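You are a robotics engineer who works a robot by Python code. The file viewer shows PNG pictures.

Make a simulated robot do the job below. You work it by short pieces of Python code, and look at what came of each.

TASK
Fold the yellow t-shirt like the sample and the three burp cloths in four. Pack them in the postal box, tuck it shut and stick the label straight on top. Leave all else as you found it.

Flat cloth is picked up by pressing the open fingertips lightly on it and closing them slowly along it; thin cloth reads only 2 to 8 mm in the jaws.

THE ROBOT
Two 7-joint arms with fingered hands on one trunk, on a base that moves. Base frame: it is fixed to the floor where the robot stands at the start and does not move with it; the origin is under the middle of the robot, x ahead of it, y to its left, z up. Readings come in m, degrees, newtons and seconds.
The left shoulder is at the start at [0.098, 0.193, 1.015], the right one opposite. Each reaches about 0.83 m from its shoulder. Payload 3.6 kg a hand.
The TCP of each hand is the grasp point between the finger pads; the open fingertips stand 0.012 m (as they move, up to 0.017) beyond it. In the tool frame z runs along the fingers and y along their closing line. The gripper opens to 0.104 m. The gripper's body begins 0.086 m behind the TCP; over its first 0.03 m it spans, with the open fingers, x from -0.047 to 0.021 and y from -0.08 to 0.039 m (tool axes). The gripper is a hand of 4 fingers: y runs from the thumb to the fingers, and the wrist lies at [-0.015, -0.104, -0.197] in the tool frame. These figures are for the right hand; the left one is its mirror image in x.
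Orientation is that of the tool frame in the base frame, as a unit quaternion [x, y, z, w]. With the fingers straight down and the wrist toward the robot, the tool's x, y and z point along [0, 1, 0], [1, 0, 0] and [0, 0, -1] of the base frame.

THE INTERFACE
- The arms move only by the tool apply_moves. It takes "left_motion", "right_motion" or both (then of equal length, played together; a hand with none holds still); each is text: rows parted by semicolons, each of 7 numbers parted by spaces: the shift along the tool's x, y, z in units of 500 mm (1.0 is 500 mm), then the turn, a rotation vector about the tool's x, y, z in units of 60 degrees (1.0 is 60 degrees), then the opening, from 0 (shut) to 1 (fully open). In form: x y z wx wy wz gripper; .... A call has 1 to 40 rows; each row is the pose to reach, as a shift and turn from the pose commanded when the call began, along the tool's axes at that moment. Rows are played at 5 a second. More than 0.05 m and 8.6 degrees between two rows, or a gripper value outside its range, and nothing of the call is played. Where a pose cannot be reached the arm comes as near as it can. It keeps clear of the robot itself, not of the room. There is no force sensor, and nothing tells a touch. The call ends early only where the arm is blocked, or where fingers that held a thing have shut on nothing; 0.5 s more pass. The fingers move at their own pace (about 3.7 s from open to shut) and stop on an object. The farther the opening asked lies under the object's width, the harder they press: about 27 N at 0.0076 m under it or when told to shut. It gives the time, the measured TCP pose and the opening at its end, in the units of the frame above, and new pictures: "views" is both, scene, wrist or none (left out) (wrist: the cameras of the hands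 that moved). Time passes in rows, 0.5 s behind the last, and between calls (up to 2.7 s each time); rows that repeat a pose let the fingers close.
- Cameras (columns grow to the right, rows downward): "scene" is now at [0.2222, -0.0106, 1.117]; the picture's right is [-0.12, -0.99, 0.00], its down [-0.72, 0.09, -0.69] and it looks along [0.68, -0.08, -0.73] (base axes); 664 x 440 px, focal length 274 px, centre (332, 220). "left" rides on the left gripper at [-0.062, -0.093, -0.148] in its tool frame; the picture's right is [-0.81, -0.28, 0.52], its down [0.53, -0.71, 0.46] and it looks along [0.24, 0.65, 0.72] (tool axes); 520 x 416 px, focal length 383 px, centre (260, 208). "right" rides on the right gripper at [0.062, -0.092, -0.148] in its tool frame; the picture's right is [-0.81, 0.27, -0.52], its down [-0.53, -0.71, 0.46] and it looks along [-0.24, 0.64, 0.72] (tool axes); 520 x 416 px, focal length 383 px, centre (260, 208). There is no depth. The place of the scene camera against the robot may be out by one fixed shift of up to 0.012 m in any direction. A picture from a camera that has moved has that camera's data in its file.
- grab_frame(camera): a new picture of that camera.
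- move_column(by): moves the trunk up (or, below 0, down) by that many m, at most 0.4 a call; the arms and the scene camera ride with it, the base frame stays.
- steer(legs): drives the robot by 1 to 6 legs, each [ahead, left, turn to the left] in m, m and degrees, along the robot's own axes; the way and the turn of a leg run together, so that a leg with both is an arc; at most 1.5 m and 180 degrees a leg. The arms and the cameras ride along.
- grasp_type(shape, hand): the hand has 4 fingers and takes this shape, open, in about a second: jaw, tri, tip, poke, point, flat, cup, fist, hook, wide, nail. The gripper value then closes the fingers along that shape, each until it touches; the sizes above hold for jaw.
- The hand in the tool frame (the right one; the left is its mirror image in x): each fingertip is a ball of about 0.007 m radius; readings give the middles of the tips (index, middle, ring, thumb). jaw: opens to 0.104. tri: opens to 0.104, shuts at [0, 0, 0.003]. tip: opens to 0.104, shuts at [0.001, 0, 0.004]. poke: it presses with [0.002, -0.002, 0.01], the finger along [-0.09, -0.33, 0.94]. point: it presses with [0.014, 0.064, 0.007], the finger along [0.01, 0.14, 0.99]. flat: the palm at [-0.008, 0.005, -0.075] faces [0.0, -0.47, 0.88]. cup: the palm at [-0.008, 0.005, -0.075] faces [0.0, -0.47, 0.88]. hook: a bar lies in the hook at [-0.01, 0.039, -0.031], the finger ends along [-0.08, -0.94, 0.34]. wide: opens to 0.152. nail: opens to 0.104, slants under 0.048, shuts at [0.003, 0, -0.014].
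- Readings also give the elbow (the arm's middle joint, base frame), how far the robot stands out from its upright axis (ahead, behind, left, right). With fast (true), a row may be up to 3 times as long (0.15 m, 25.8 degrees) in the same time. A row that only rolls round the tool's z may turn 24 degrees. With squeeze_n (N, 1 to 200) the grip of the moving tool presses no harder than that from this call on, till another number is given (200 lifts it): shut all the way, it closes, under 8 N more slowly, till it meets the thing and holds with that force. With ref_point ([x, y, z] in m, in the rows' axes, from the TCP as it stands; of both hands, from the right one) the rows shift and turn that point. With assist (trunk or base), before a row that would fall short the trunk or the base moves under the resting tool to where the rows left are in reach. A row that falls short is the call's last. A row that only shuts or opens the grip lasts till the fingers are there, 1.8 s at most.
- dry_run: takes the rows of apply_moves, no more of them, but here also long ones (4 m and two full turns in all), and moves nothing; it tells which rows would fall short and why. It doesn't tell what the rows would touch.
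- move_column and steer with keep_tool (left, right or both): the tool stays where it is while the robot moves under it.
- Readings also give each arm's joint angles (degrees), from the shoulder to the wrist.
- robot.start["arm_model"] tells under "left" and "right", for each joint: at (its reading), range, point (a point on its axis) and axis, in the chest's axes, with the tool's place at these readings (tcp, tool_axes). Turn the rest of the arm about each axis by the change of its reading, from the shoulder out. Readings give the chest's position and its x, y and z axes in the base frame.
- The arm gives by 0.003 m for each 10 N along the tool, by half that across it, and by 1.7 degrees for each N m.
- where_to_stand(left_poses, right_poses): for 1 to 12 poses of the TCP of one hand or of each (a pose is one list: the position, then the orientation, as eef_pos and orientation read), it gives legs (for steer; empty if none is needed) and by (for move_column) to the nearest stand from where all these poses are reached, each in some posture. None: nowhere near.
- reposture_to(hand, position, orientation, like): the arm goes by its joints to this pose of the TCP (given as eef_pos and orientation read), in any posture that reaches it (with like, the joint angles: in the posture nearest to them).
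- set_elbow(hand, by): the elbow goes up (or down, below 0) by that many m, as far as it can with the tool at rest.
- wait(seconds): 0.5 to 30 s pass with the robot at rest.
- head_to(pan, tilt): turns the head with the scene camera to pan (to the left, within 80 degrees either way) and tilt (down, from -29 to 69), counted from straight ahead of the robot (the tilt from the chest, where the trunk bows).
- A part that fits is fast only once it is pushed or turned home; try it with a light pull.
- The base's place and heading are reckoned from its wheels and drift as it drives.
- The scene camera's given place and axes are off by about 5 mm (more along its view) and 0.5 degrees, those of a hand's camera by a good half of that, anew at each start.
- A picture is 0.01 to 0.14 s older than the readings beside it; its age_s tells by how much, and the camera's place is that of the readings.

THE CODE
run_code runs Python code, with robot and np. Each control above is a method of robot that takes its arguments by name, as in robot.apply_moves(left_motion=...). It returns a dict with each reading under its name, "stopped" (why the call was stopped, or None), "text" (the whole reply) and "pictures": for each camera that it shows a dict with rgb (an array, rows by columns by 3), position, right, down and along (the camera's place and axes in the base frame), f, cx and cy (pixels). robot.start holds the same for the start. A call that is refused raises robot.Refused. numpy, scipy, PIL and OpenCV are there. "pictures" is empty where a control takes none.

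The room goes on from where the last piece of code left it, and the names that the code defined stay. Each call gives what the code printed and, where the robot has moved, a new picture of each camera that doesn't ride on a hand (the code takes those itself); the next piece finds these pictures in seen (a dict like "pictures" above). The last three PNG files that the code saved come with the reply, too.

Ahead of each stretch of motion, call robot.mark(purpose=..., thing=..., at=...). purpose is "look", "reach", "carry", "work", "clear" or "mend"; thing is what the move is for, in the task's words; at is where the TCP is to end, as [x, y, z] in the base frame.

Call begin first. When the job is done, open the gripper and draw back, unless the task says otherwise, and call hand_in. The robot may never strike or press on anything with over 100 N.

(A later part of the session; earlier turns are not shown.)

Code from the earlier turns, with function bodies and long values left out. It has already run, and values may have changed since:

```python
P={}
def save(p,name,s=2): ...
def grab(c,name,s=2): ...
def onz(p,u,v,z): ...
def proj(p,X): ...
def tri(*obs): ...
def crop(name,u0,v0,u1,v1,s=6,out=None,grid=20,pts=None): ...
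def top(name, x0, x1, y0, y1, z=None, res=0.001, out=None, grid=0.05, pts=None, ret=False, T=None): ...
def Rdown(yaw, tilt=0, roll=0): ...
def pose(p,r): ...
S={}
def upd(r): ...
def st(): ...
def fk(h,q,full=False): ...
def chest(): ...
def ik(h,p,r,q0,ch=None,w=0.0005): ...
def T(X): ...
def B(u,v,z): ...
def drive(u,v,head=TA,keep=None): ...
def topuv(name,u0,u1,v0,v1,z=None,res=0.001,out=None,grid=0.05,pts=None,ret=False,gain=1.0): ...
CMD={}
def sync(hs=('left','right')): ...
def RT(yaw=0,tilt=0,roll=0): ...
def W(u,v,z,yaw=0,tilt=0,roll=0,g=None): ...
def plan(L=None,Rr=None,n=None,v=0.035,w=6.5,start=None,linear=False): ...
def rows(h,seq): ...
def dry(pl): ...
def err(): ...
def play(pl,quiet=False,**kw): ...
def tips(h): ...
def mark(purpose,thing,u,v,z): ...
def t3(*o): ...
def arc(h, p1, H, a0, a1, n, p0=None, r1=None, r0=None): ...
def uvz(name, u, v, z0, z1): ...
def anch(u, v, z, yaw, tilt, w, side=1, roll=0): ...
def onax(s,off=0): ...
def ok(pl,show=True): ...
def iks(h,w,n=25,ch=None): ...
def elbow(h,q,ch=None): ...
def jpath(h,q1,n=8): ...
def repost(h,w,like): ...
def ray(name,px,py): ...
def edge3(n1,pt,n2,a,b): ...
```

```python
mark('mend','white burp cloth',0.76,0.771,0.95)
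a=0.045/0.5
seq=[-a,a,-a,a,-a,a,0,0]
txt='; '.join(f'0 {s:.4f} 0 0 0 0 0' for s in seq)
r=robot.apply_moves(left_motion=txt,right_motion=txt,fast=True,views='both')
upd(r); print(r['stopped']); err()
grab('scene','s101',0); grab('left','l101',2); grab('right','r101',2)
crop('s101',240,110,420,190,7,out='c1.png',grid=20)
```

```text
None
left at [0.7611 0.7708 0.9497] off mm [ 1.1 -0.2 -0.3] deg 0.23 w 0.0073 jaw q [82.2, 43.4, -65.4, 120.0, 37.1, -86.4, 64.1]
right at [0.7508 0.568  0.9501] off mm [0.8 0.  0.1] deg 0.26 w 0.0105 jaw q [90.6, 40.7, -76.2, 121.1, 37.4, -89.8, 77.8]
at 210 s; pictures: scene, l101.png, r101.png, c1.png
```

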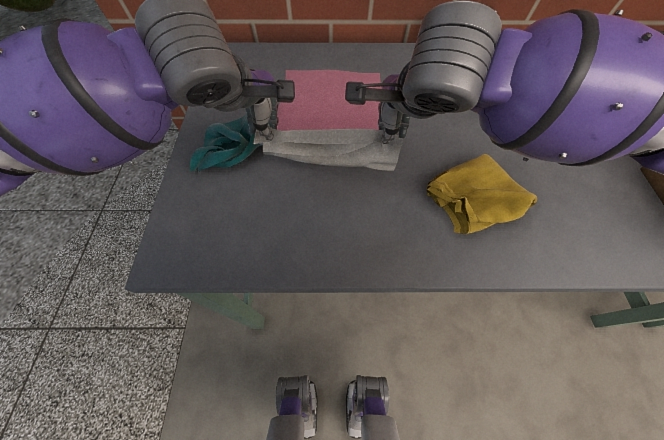

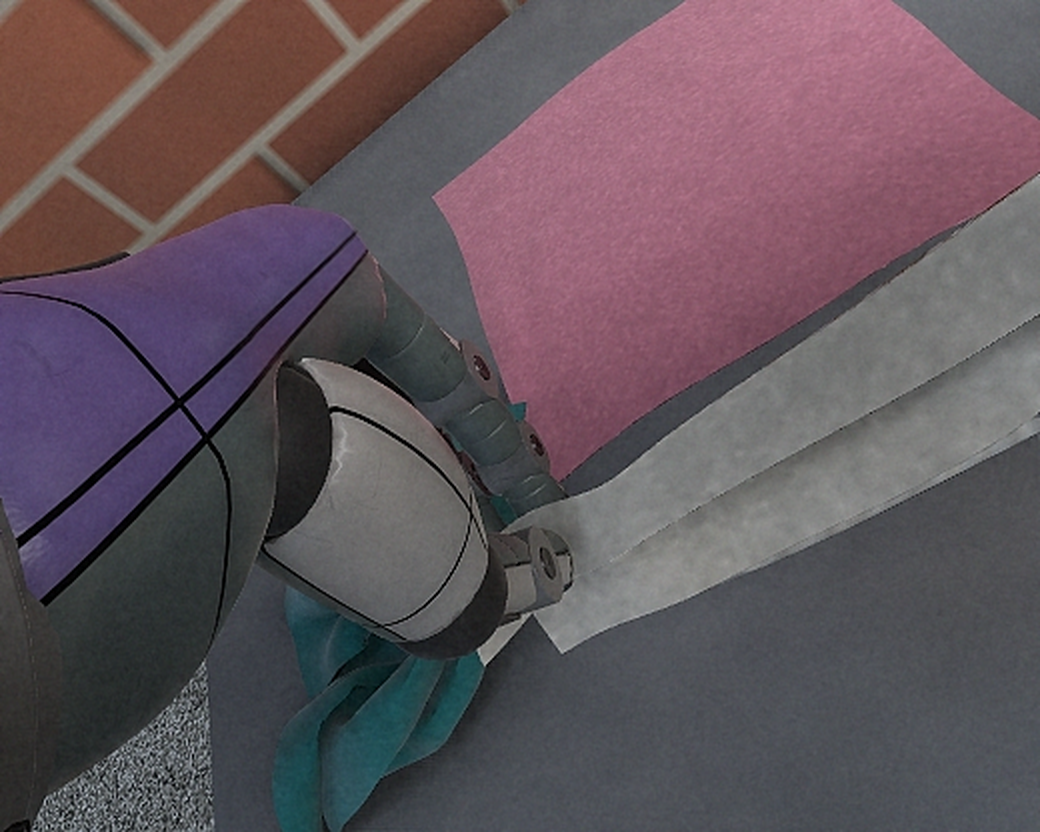

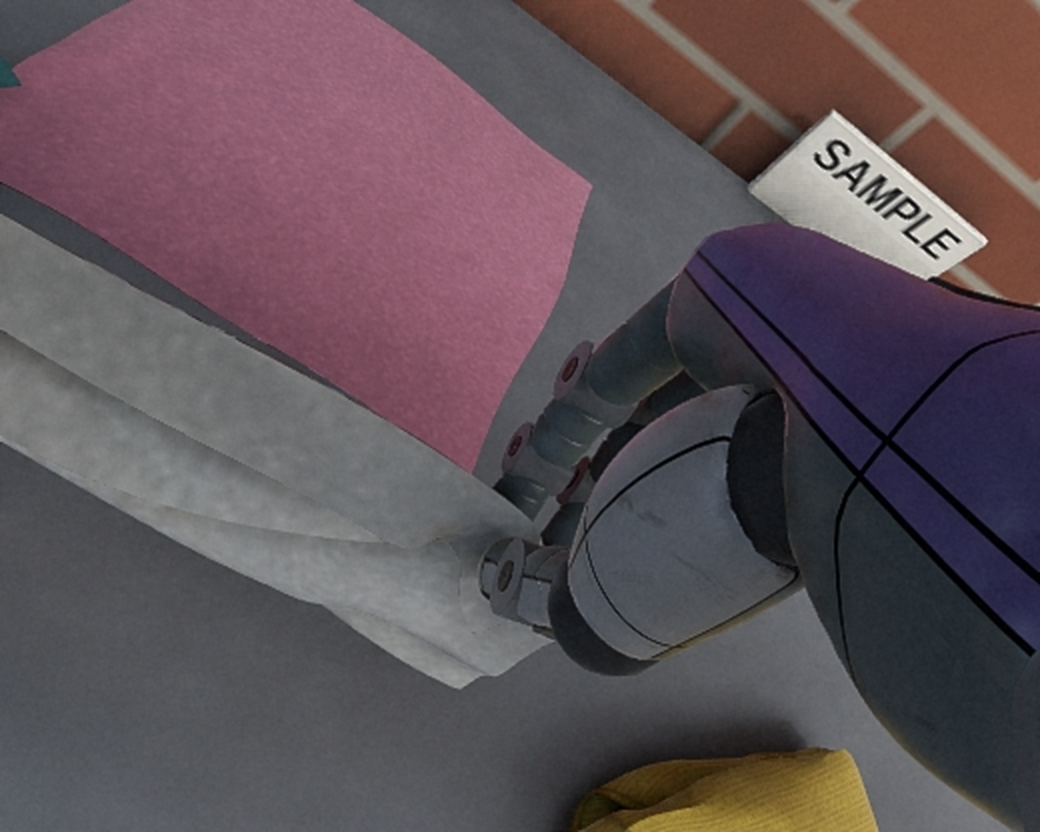

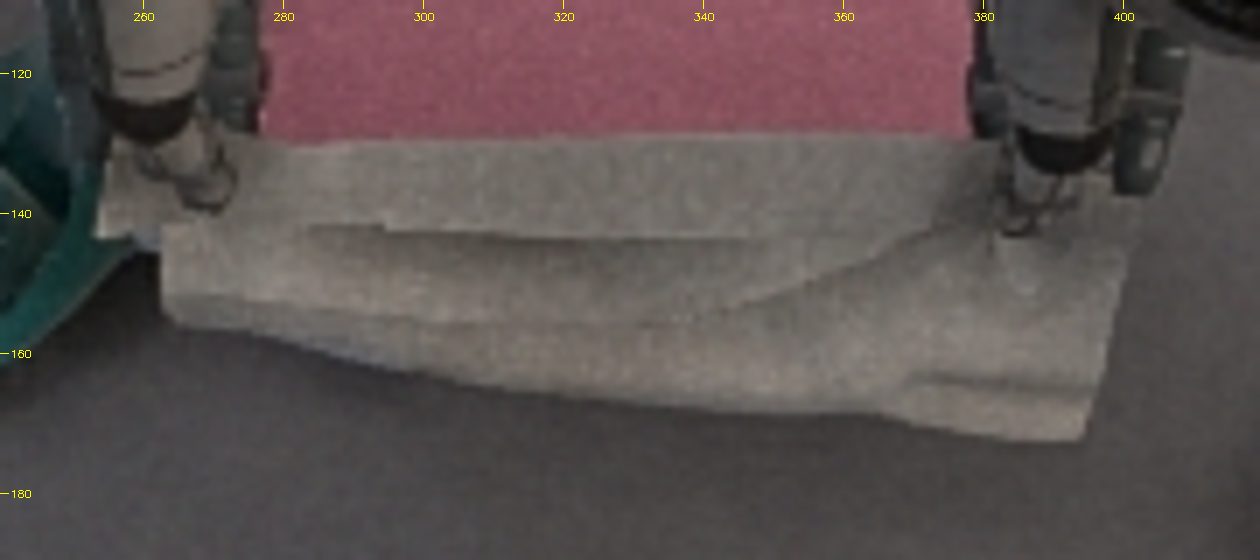

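```python
print(edge3('s101',(325,166),'l101',(440,257),(520,216)))
print(edge3('s101',(350,168.5),'r101',(0,220),(140,299)))
print(t3(('s101',394,172.5),('r101',230,344)))
grab('scene','s102',0); grab('left','l102',0); grab('right','r102',0)
crop('r102',0,150,300,360,4,out='c2.png',grid=20)
crop('s102',240,110,420,190,7,out='c1.png',grid=20)
```

```text
[0.755  0.6722 0.874 ]
[0.75   0.6231 0.8724]
(array([0.7535, 0.5329, 0.8551]), [0.0002, 0.0002])
at 210 s; pictures: c2.png, c1.png
```

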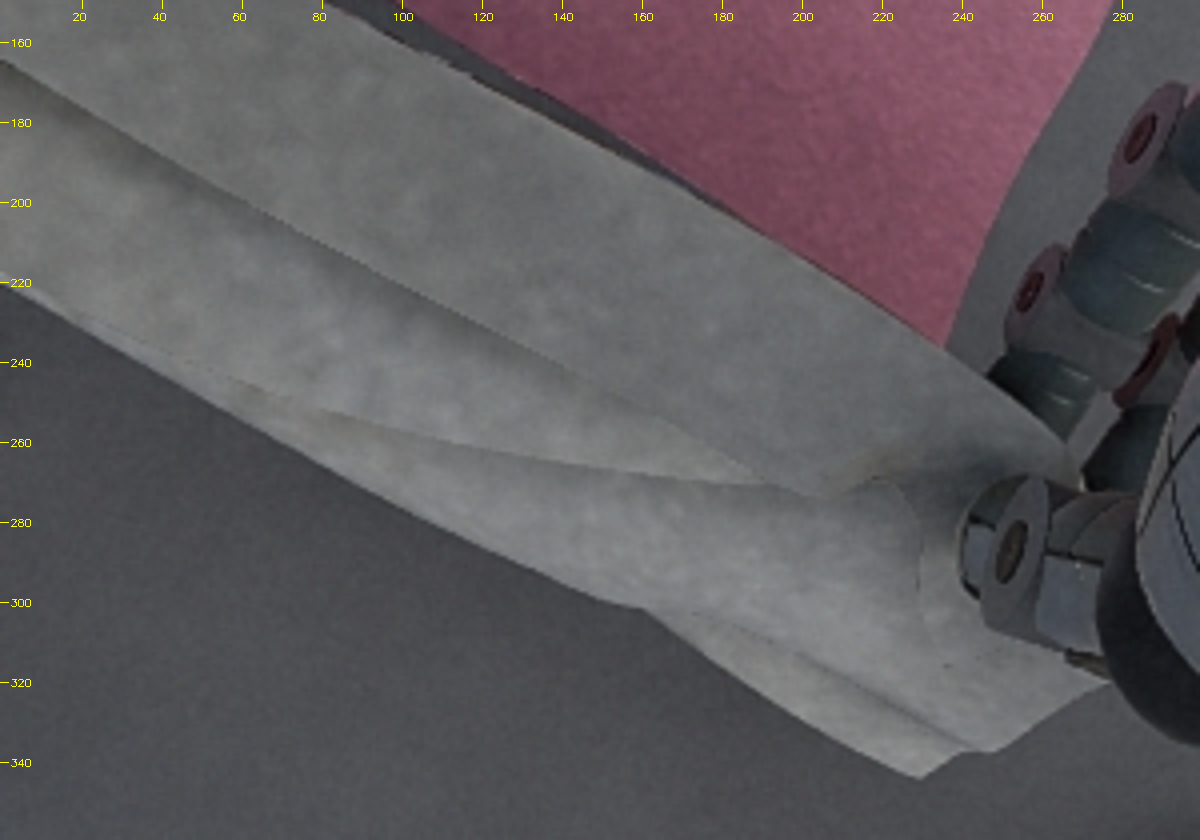

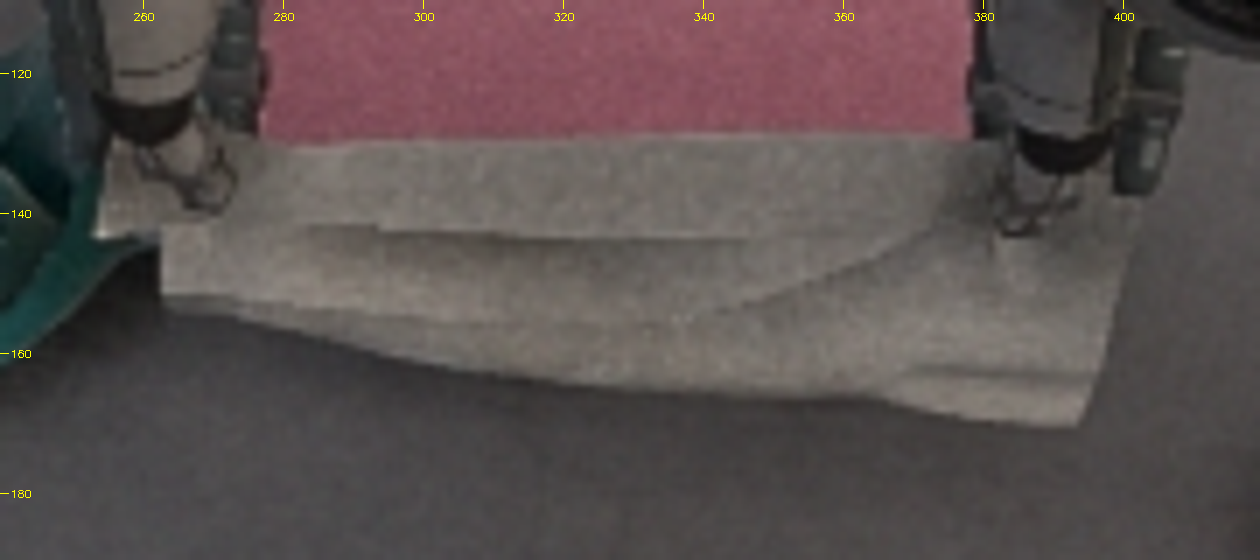

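```python
print(T(anch(0.66,0.77,0.836,0,0,0.05,1)[0]))
yl=-3;
L=[W(0.775,0.771,0.915,yl,g=0),W(0.745,0.771,0.885,yl,g=0),W(0.700,0.771,0.853,yl,g=0),W(0.668,0.771,0.8365,yl,1,g=0)]
Rr=[W(0.760,0.568,0.922,yl,g=0),W(0.728,0.568,0.890,yl,g=0),W(0.682,0.568,0.855,yl,g=0),W(0.648,0.568,0.8365,yl,1,g=0)]
pl=plan(L,Rr,n=[2,2,3,3])
print(ok(pl))
mark('work','white burp cloth',0.668,0.771,0.8365)
play(pl)
grab('scene','s103',0); grab('left','l103',2); grab('right','r103',2)
topuv('s103',0.55,0.85,0.48,0.86,z=0.828,res=0.0004,out='c1.png')
```

```text
[0.6275 0.77   0.836 ]
True
["left joints allow a turn about the tool's z of: [250.0, -40.0]", "right joints allow a turn about the tool's z of: [30.0, -80.0]"]
rows 10 clock 212.8
left at [0.668  0.7708 0.8364] off mm [-0.  -0.2 -0.1] deg 0.25 w 0.0073 jaw q [63.9, 48.2, -74.8, 129.4, 13.8, -81.2, 75.7]
right at [0.6488 0.5684 0.8362] off mm [ 0.8  0.4 -0.3] deg 0.37 w 0.0105 jaw q [74.2, 43.8, -89.2, 131.1, 12.9, -89.2, 91.2]
at 213 s; pictures: scene, l103.png, r103.png, c1.png
```

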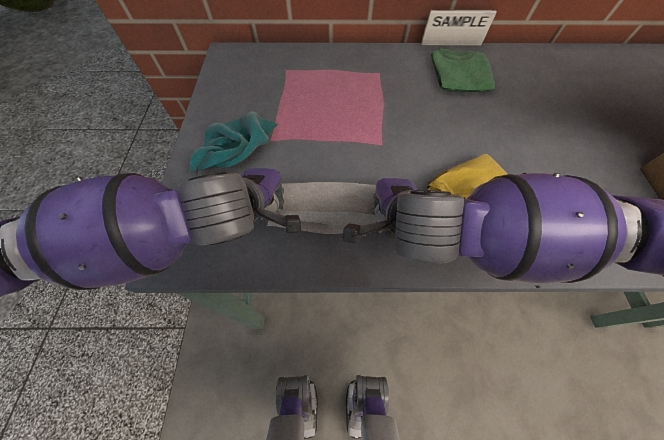

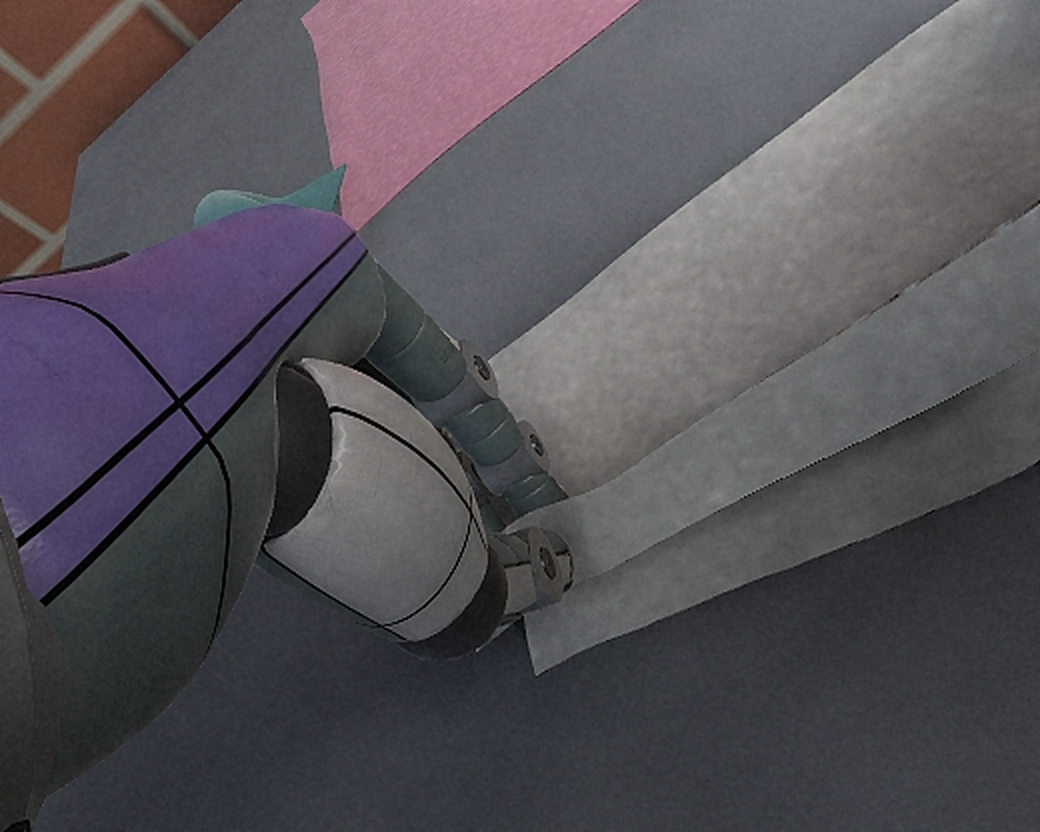

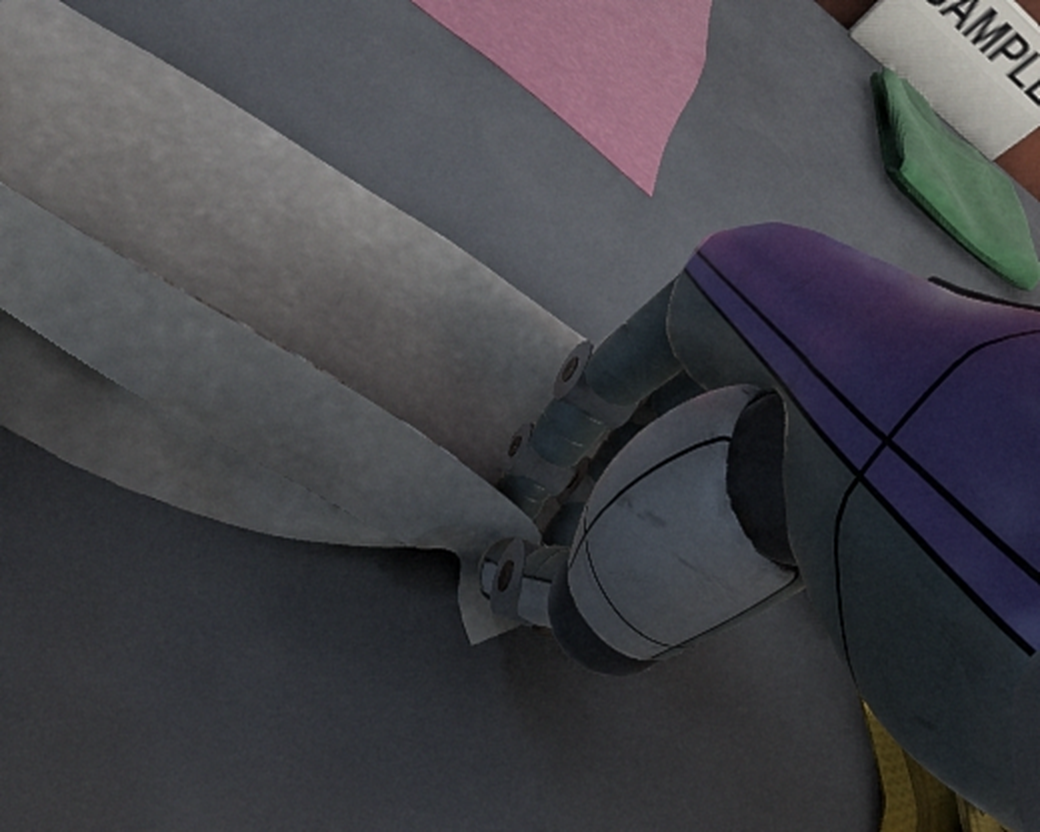

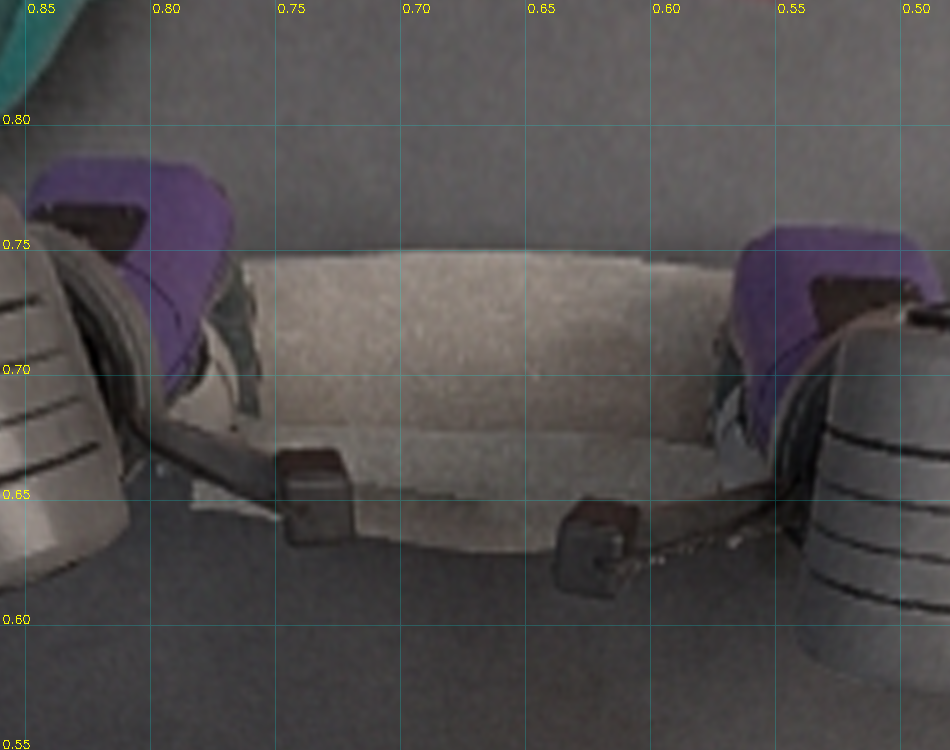

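```python
def spread(uf,vf,z,yaw,ws,side=1,tilt=1):
    return [anch(uf,vf,z,yaw,tilt,w,side) for w in ws]
ws=[0.012,0.02,0.028,0.036,0.044,0.052,0.055]
L=spread(0.679,0.7705,0.8345,-3,ws); Rr=spread(0.6615,0.5675,0.8345,-3,ws)
L+=[W(0.644,0.772,0.85,-3,1,g=0.055),W(0.68,0.85,0.93,-3,1,g=0.055)]
Rr+=[W(0.627,0.569,0.85,-3,1,g=0.055),W(0.675,0.55,0.92,25,1,g=0.05)]
pl=plan(L,Rr,n=[1]*7+[1,5])
print(ok(pl))
mark('clear','white burp cloth',0.675,0.55,0.92)
play(pl)
grab('scene','s104',0); grab('left','l104',2); grab('right','r104',2)
topuv('s104',0.55,0.85,0.48,0.86,z=0.828,res=0.0004,out='c1.png')
```

```text
True
["left joints allow a turn about the tool's z of: [240.0, -90.0]", "right joints allow a turn about the tool's z of: [100.0, -230.0]"]
rows 13 clock 216.5
left at [0.6795 0.85   0.9301] off mm [-0.5  0.   0.1] deg 0.12 w 0.0532 jaw q [71.6, 66.1, -64.2, 137.9, 34.5, -77.0, 67.9]
right at [0.6747 0.5506 0.9195] off mm [-0.3  0.6 -0.5] deg 0.22 w 0.0495 jaw q [88.0, 57.7, -83.9, 134.9, 37.2, -66.2, 58.8]
at 217 s; pictures: scene, l104.png, r104.png, c1.png
```

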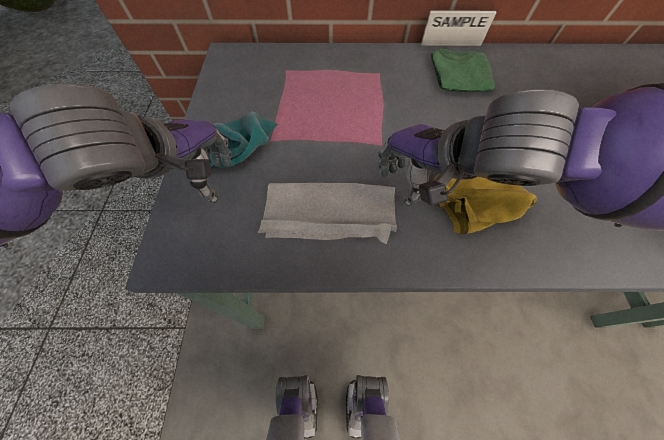

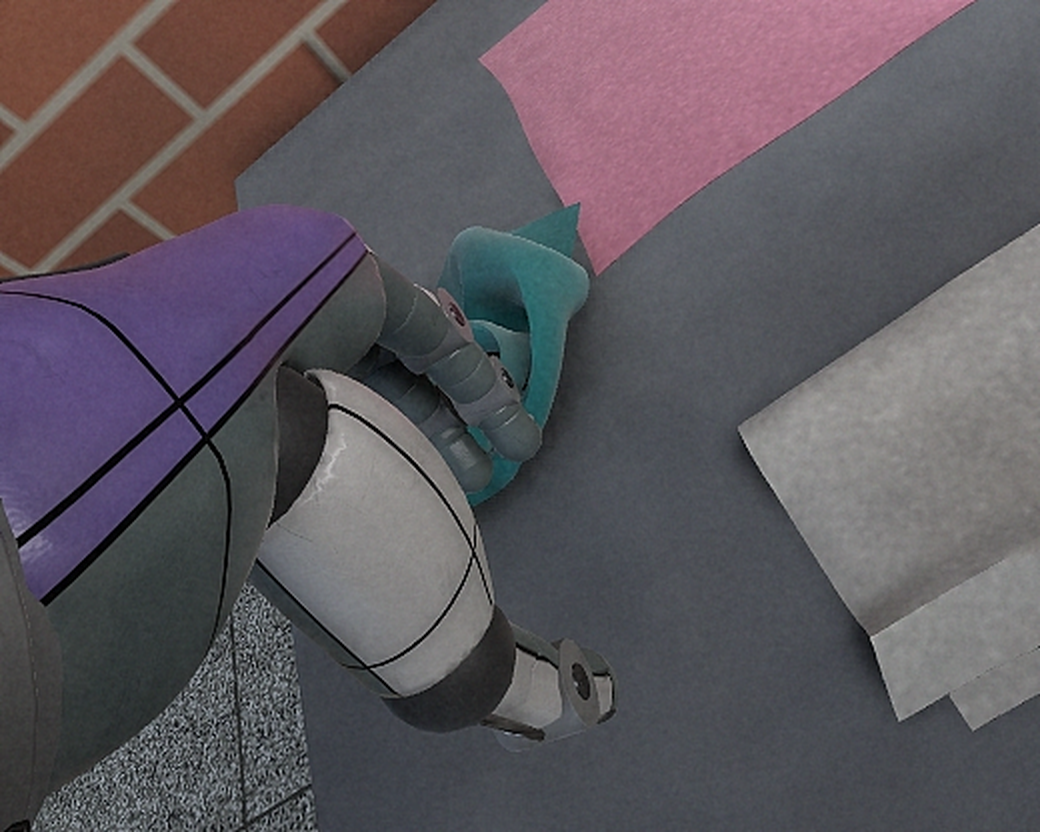

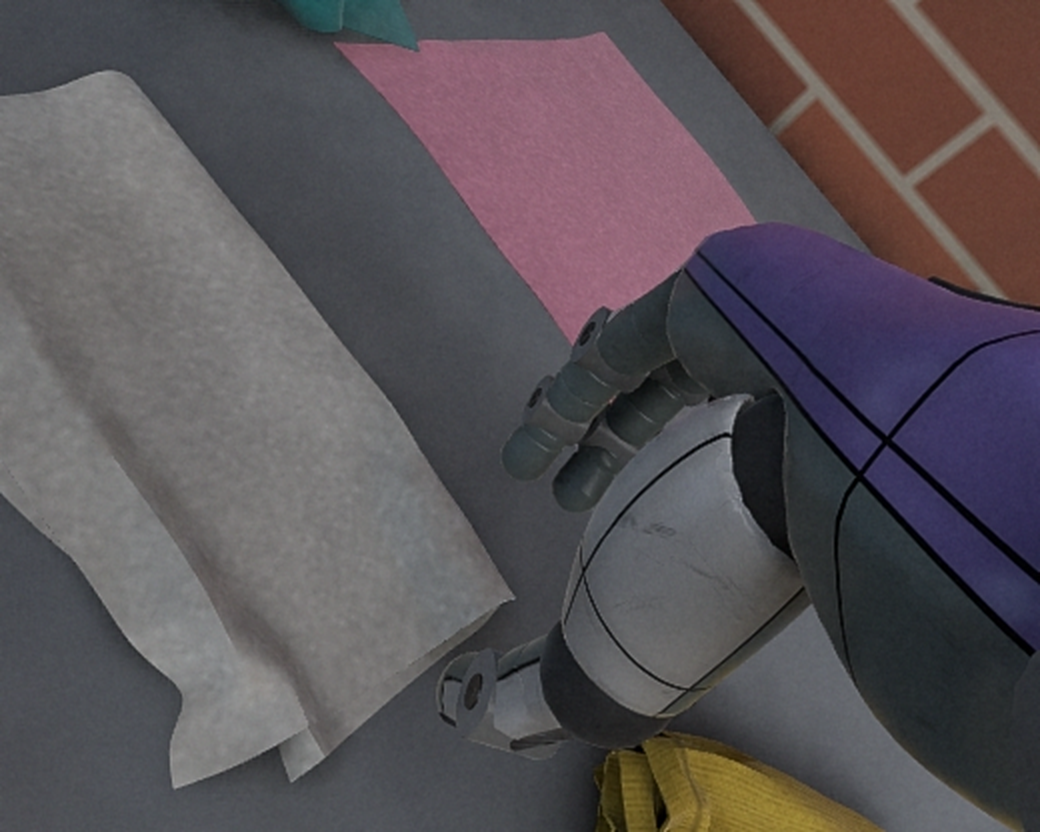

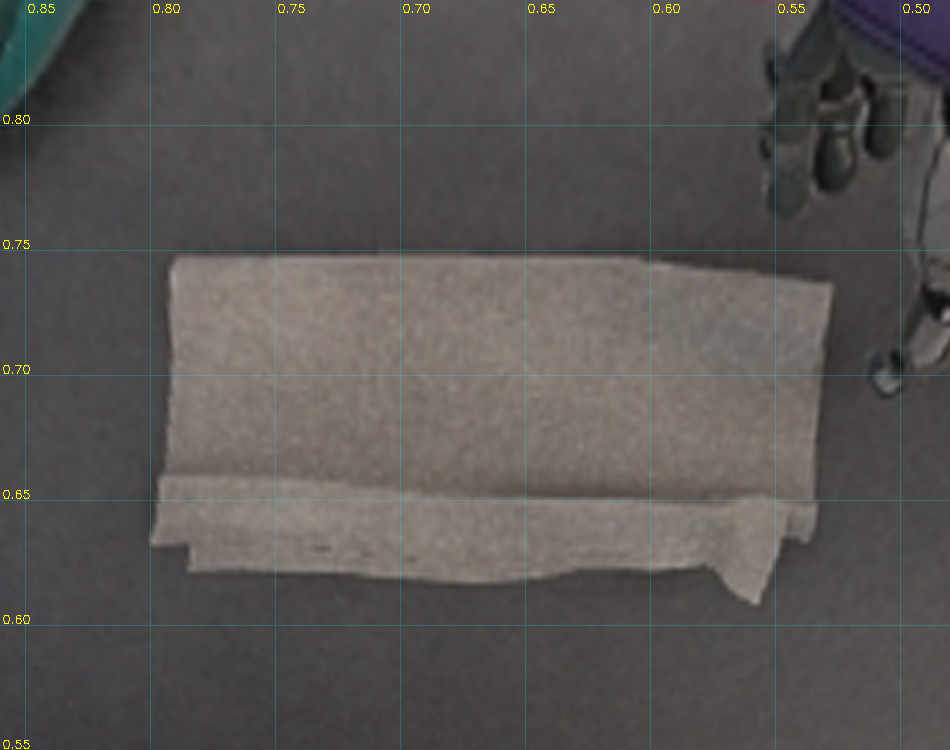

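```python
def pinch(u,v,yaw,w0,zp,zr=None,tilt=1,step=0.0045,wend=0.012,side=0):
    # waypoints (one row each) closing from w0; side=0 symmetric, +1 fingers stay, -1 thumb stays
    zr=zp+0.0025 if zr is None else zr
    out=[]; n=max(1,int(np.floor((w0-wend)/step)))
    y=np.array([np.cos(np.radians(yaw)),np.sin(np.radians(yaw))])
    def wp(w,z):
        s=side*(w0-max(w,0.006))/2
        return W(u+s*y[0],v+s*y[1],z,yaw,tilt,g=w)
    for w in np.linspace(w0,wend,n+1)[1:]: out.append(wp(w,zp))
    out+= [wp(0.006,(zp+zr)/2),wp(0,zr),wp(0,zr)]
    return out
u0,v0=0.681,0.6615
pc=pinch(u0,v0,90,0.045,0.8308)
Rr=[W(0.68,0.64,0.885,72,1,g=0.045),W(u0,v0,0.846,90,1,g=0.045),W(u0,v0,0.8308,90,1,g=0.045),W(u0,v0,0.8308,90,1,g=0.045)]+pc+[W(u0,v0,0.88,90,1,g=0)]
pl=plan(None,Rr,n=[7,4,2,1]+[1]*len(pc)+[3])
print(ok(pl))
mark('reach','white burp cloth',u0,v0,0.831)
play(pl,squeeze_n=13)
grab('scene','s105',0); grab('left','l105',2); grab('right','r105',2)
```

```text
True
["right joints allow a turn about the tool's z of: [170.0, -160.0]"]
rows 27 clock 222.9
left at [0.6794 0.8503 0.93  ] off mm [-0.6  0.3  0. ] deg 0.12 w 0.0532 jaw q [71.9, 66.2, -64.0, 138.1, 34.7, -77.2, 67.9]
right at [0.6811 0.6614 0.88  ] off mm [ 0.1 -0.1  0. ] deg 0.2 w 0.0078 jaw q [98.5, 37.5, -95.5, 105.2, 91.5, -44.1, -29.0]
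at 223 s; pictures: scene, l105.png, r105.png
```

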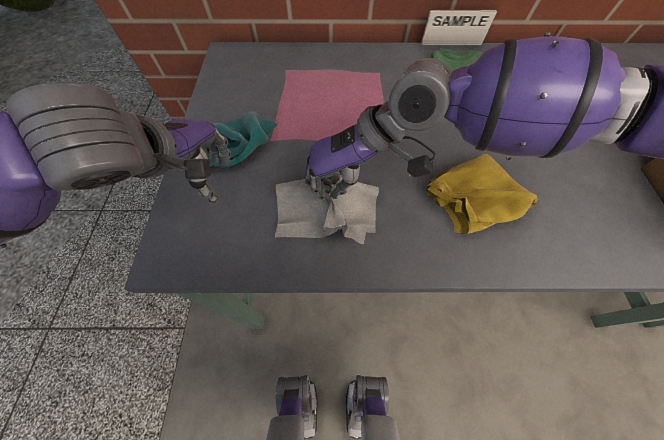

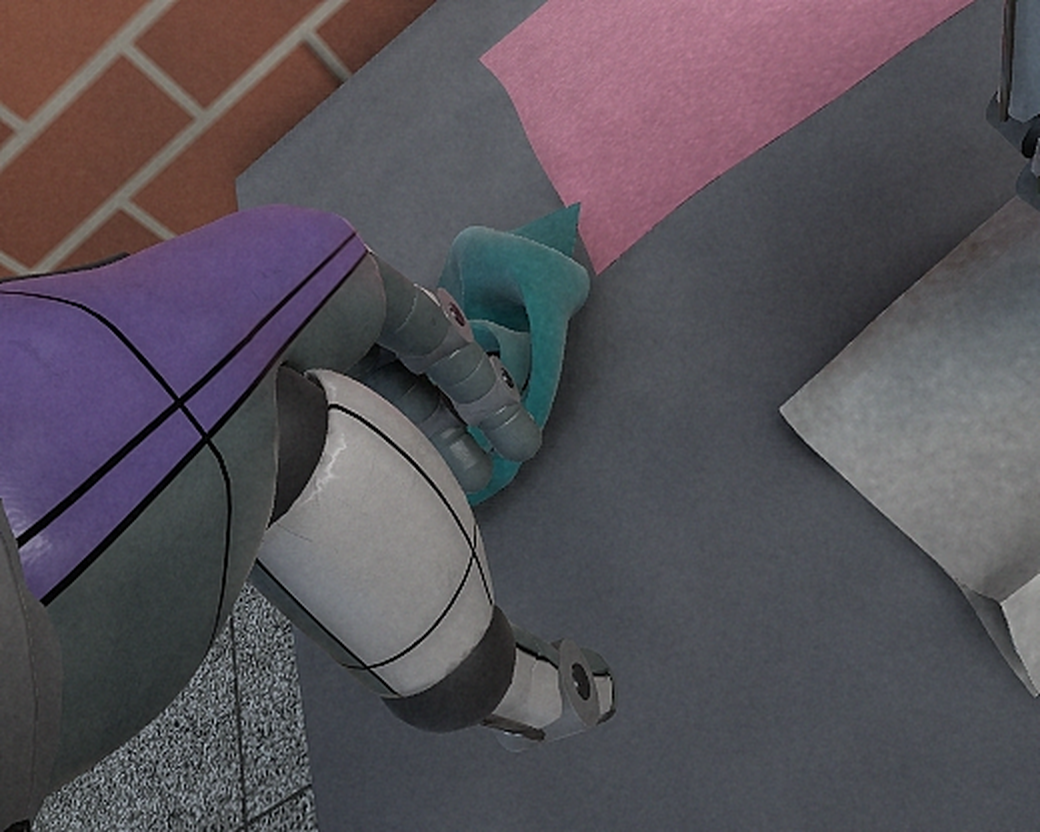

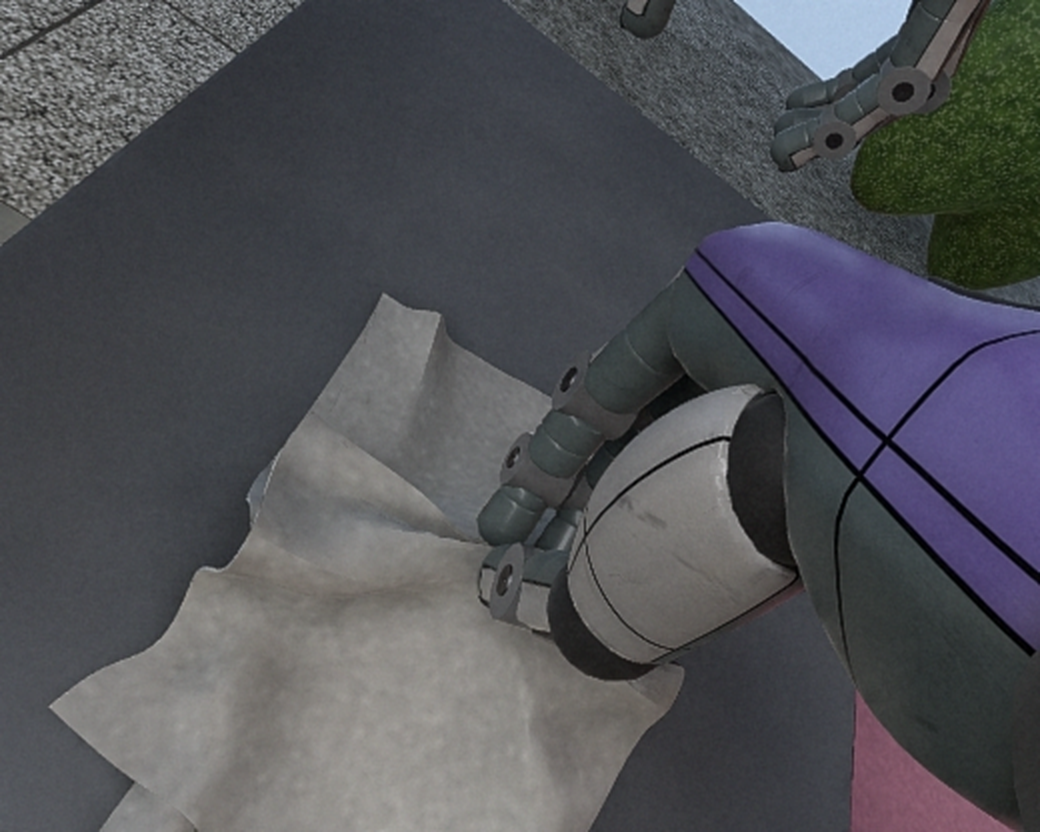

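```python
crop('s105',265,160,395,255,9,out='c1.png',grid=20)
crop('r105',0,130,360,416,3,out='c2.png',grid=20)
print(tips('right'))
```

```text
[[0.6753 0.6705 0.8769]
 [0.6915 0.6698 0.8787]
 [0.7088 0.6677 0.88  ]
 [0.6801 0.6565 0.879 ]]
at 223 s; pictures: c1.png, c2.png
```

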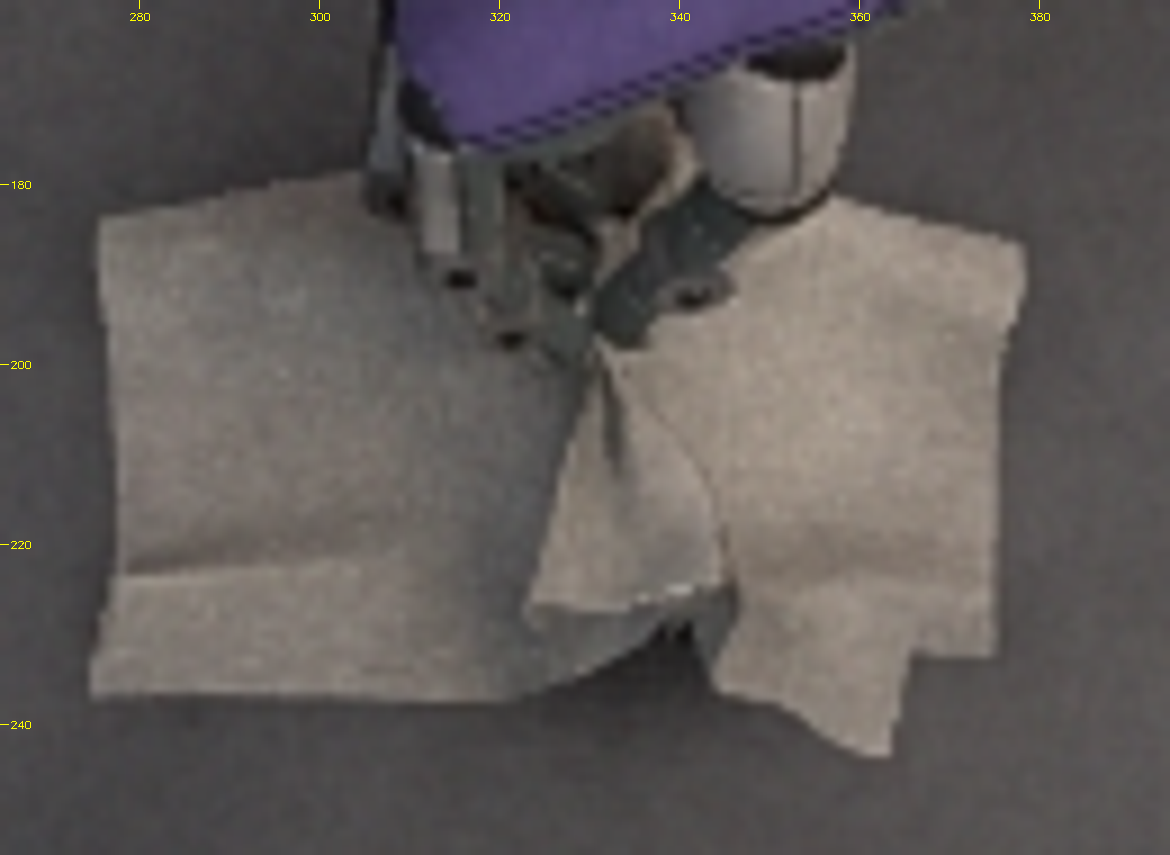

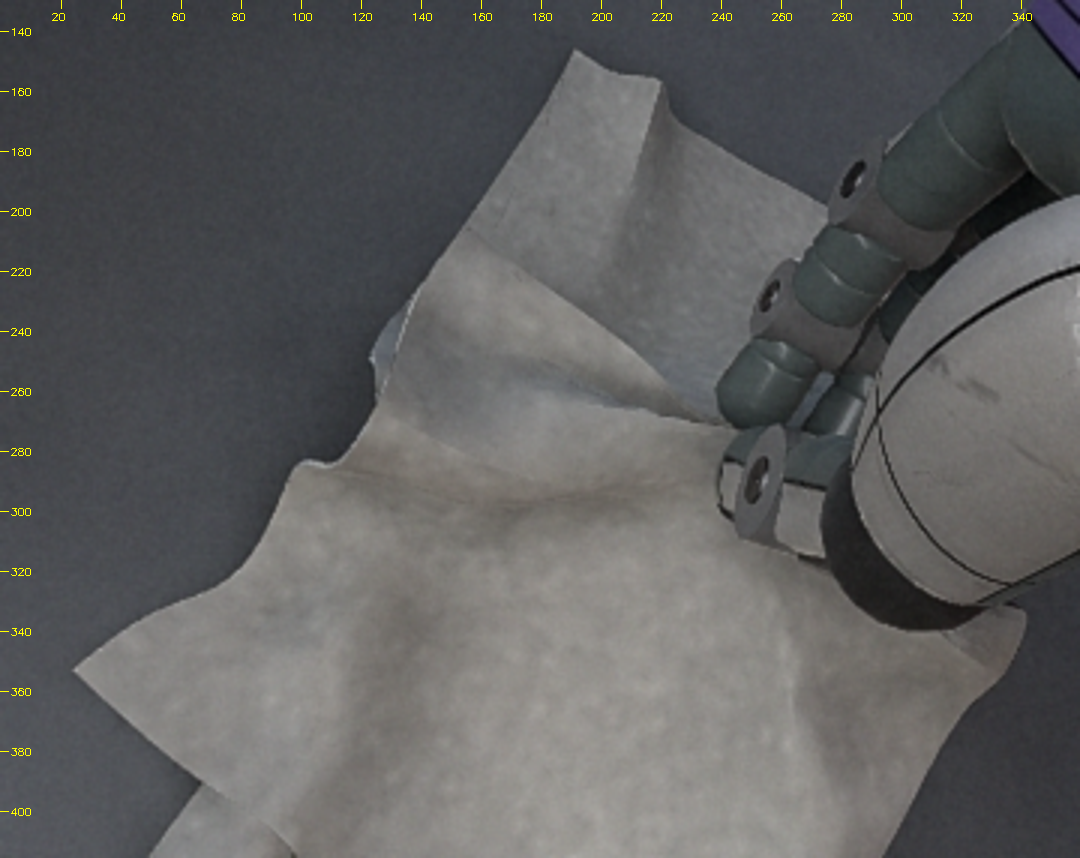

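```python
Rr=[W(0.681,0.655,0.95,90,1,g=0),W(0.685,0.56,1.01,70,0,g=0),W(0.69,0.32,1.01,25,0,g=0),W(0.69,0.17,0.975,0,0,g=0)]
pl=plan(None,Rr,n=[3,4,8,5])
print(ok(pl))
mark('work','white burp cloth',0.69,0.17,0.975)
play(pl)
grab('scene','s106',2); grab('left','l106',2); grab('right','r106',2)
```

```text
True
["right joints allow a turn about the tool's z of: [170.0, -160.0]"]
rows 20 clock 227.5
left at [0.6795 0.8501 0.9297] off mm [-0.5  0.1 -0.3] deg 0.12 w 0.0532 jaw q [72.9, 66.4, -65.5, 138.0, 34.5, -76.7, 68.4]
right at [0.6892 0.1701 0.975 ] off mm [-0.8  0.1  0. ] deg 0.14 w 0.0051 jaw q [109.5, 98.8, -93.8, 104.8, 83.4, -45.1, 8.5]
at 229 s; pictures: scene, s106.png, l106.png, r106.png
```

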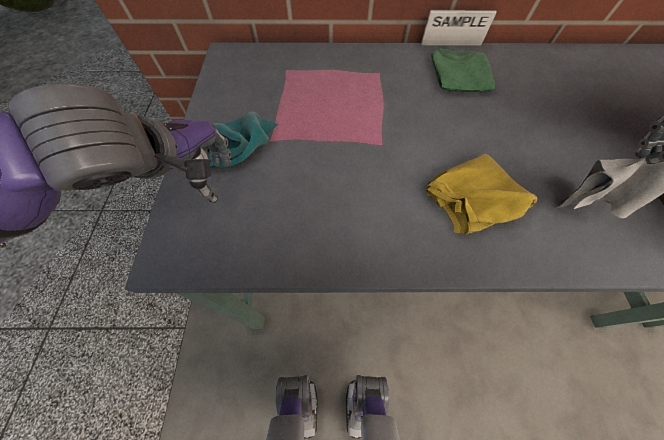

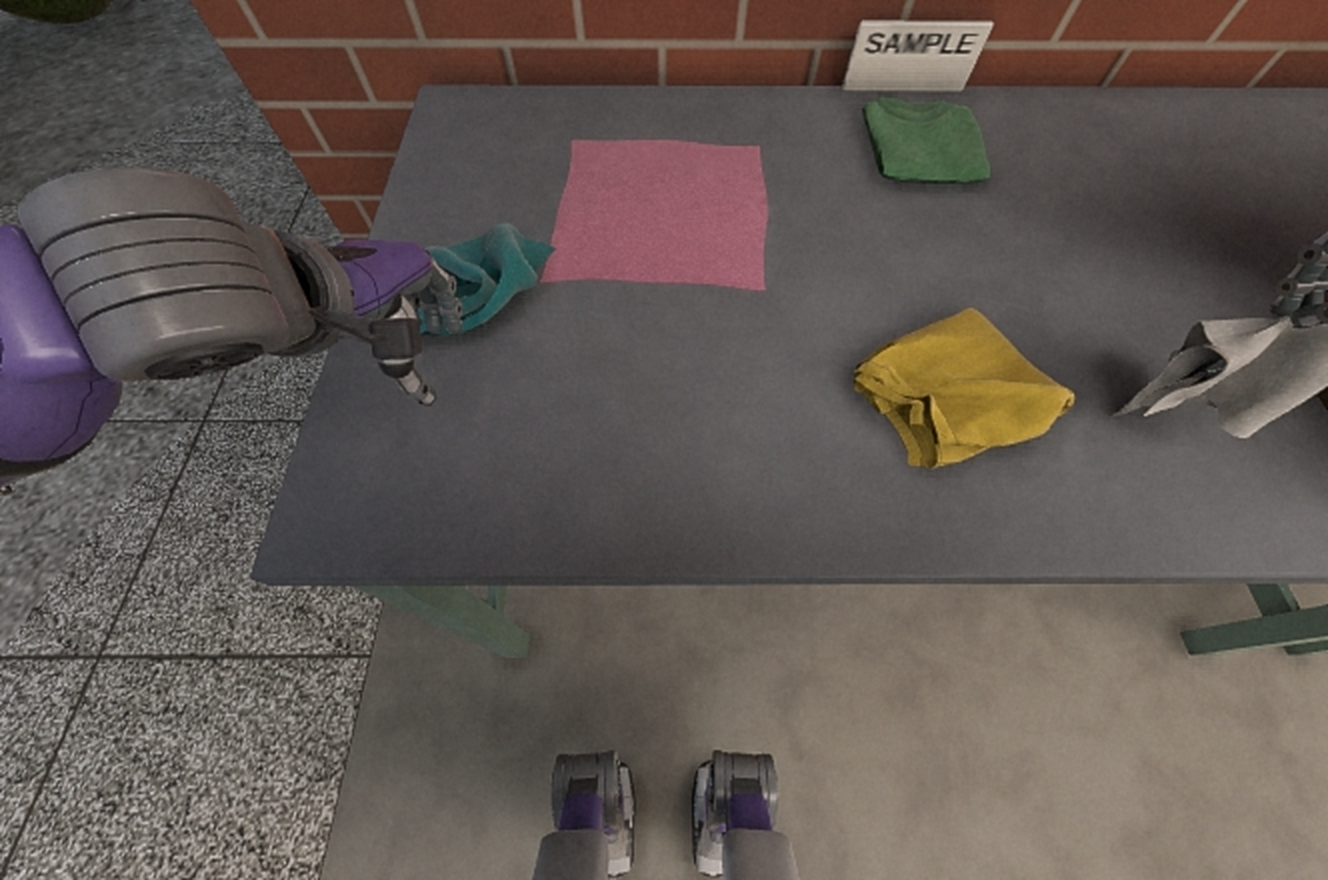

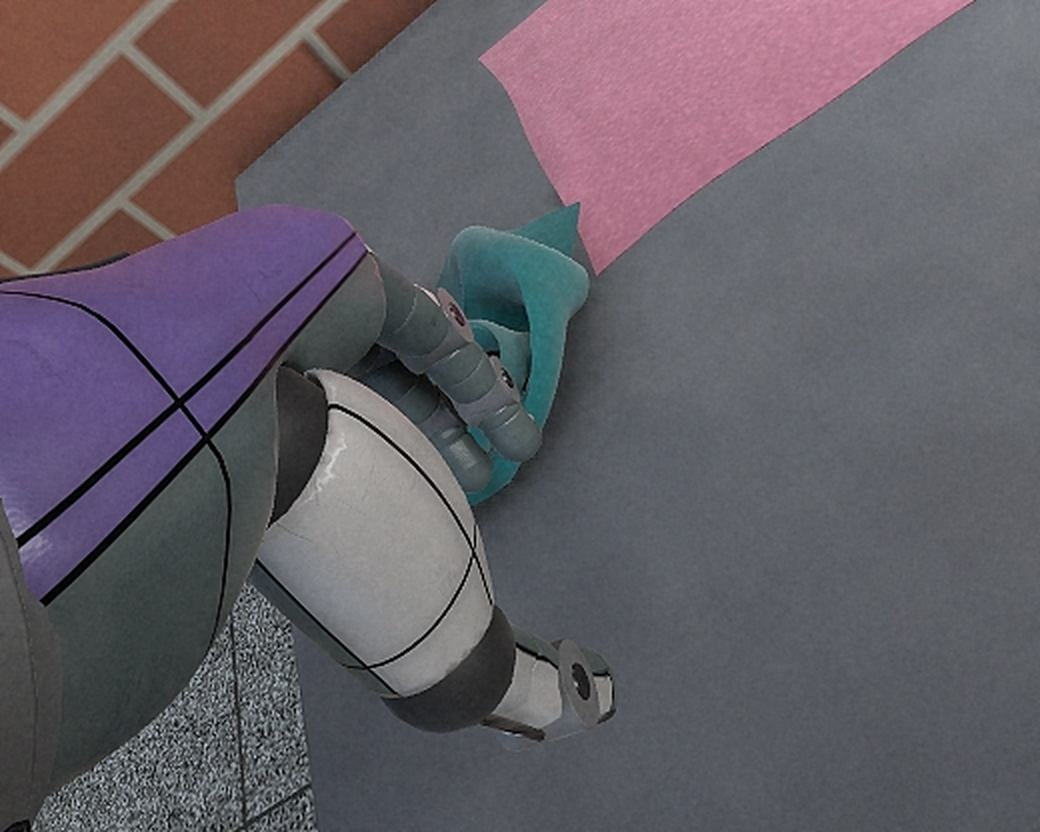

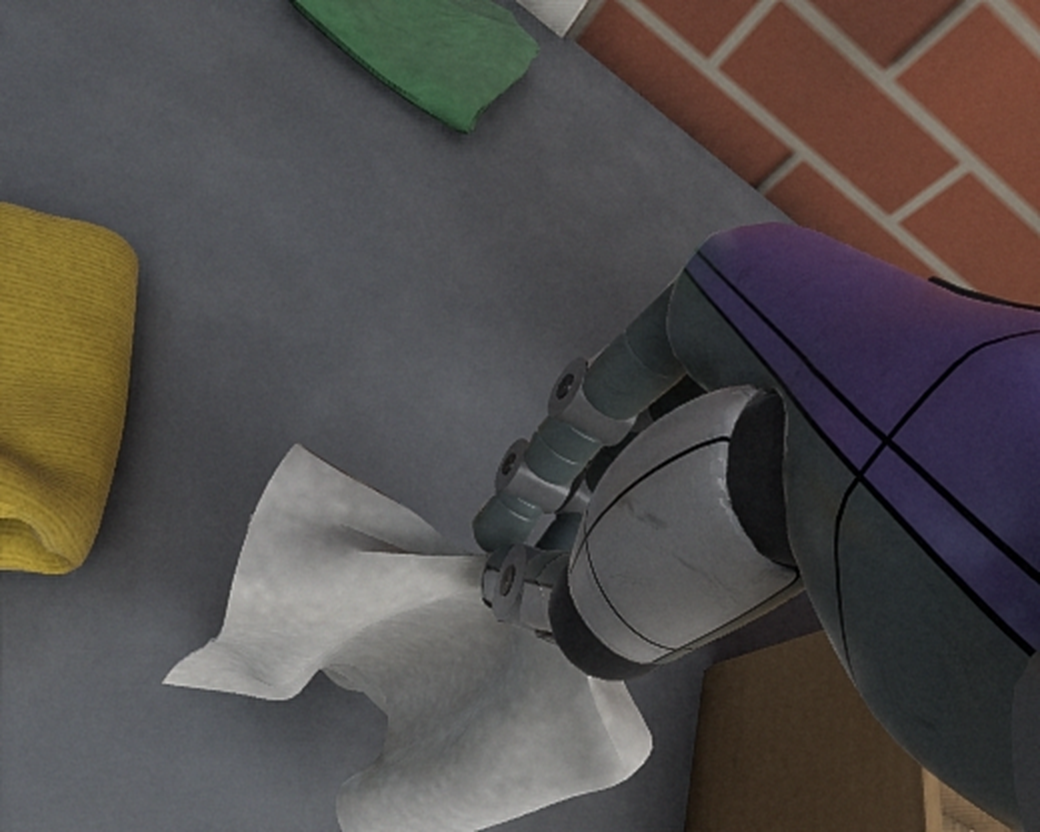

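```python
crop('s106',545,135,664,235,9,out='c1.png',grid=20)
crop('r106',60,200,360,416,4,out='c2.png',grid=20)
print(S['right_elbow'], T(np.array(S['right_elbow'])))
```

```text
[0.276, 0.191, 1.213] [0.298  0.1544 1.213 ]
at 229 s; pictures: c1.png, c2.png
```

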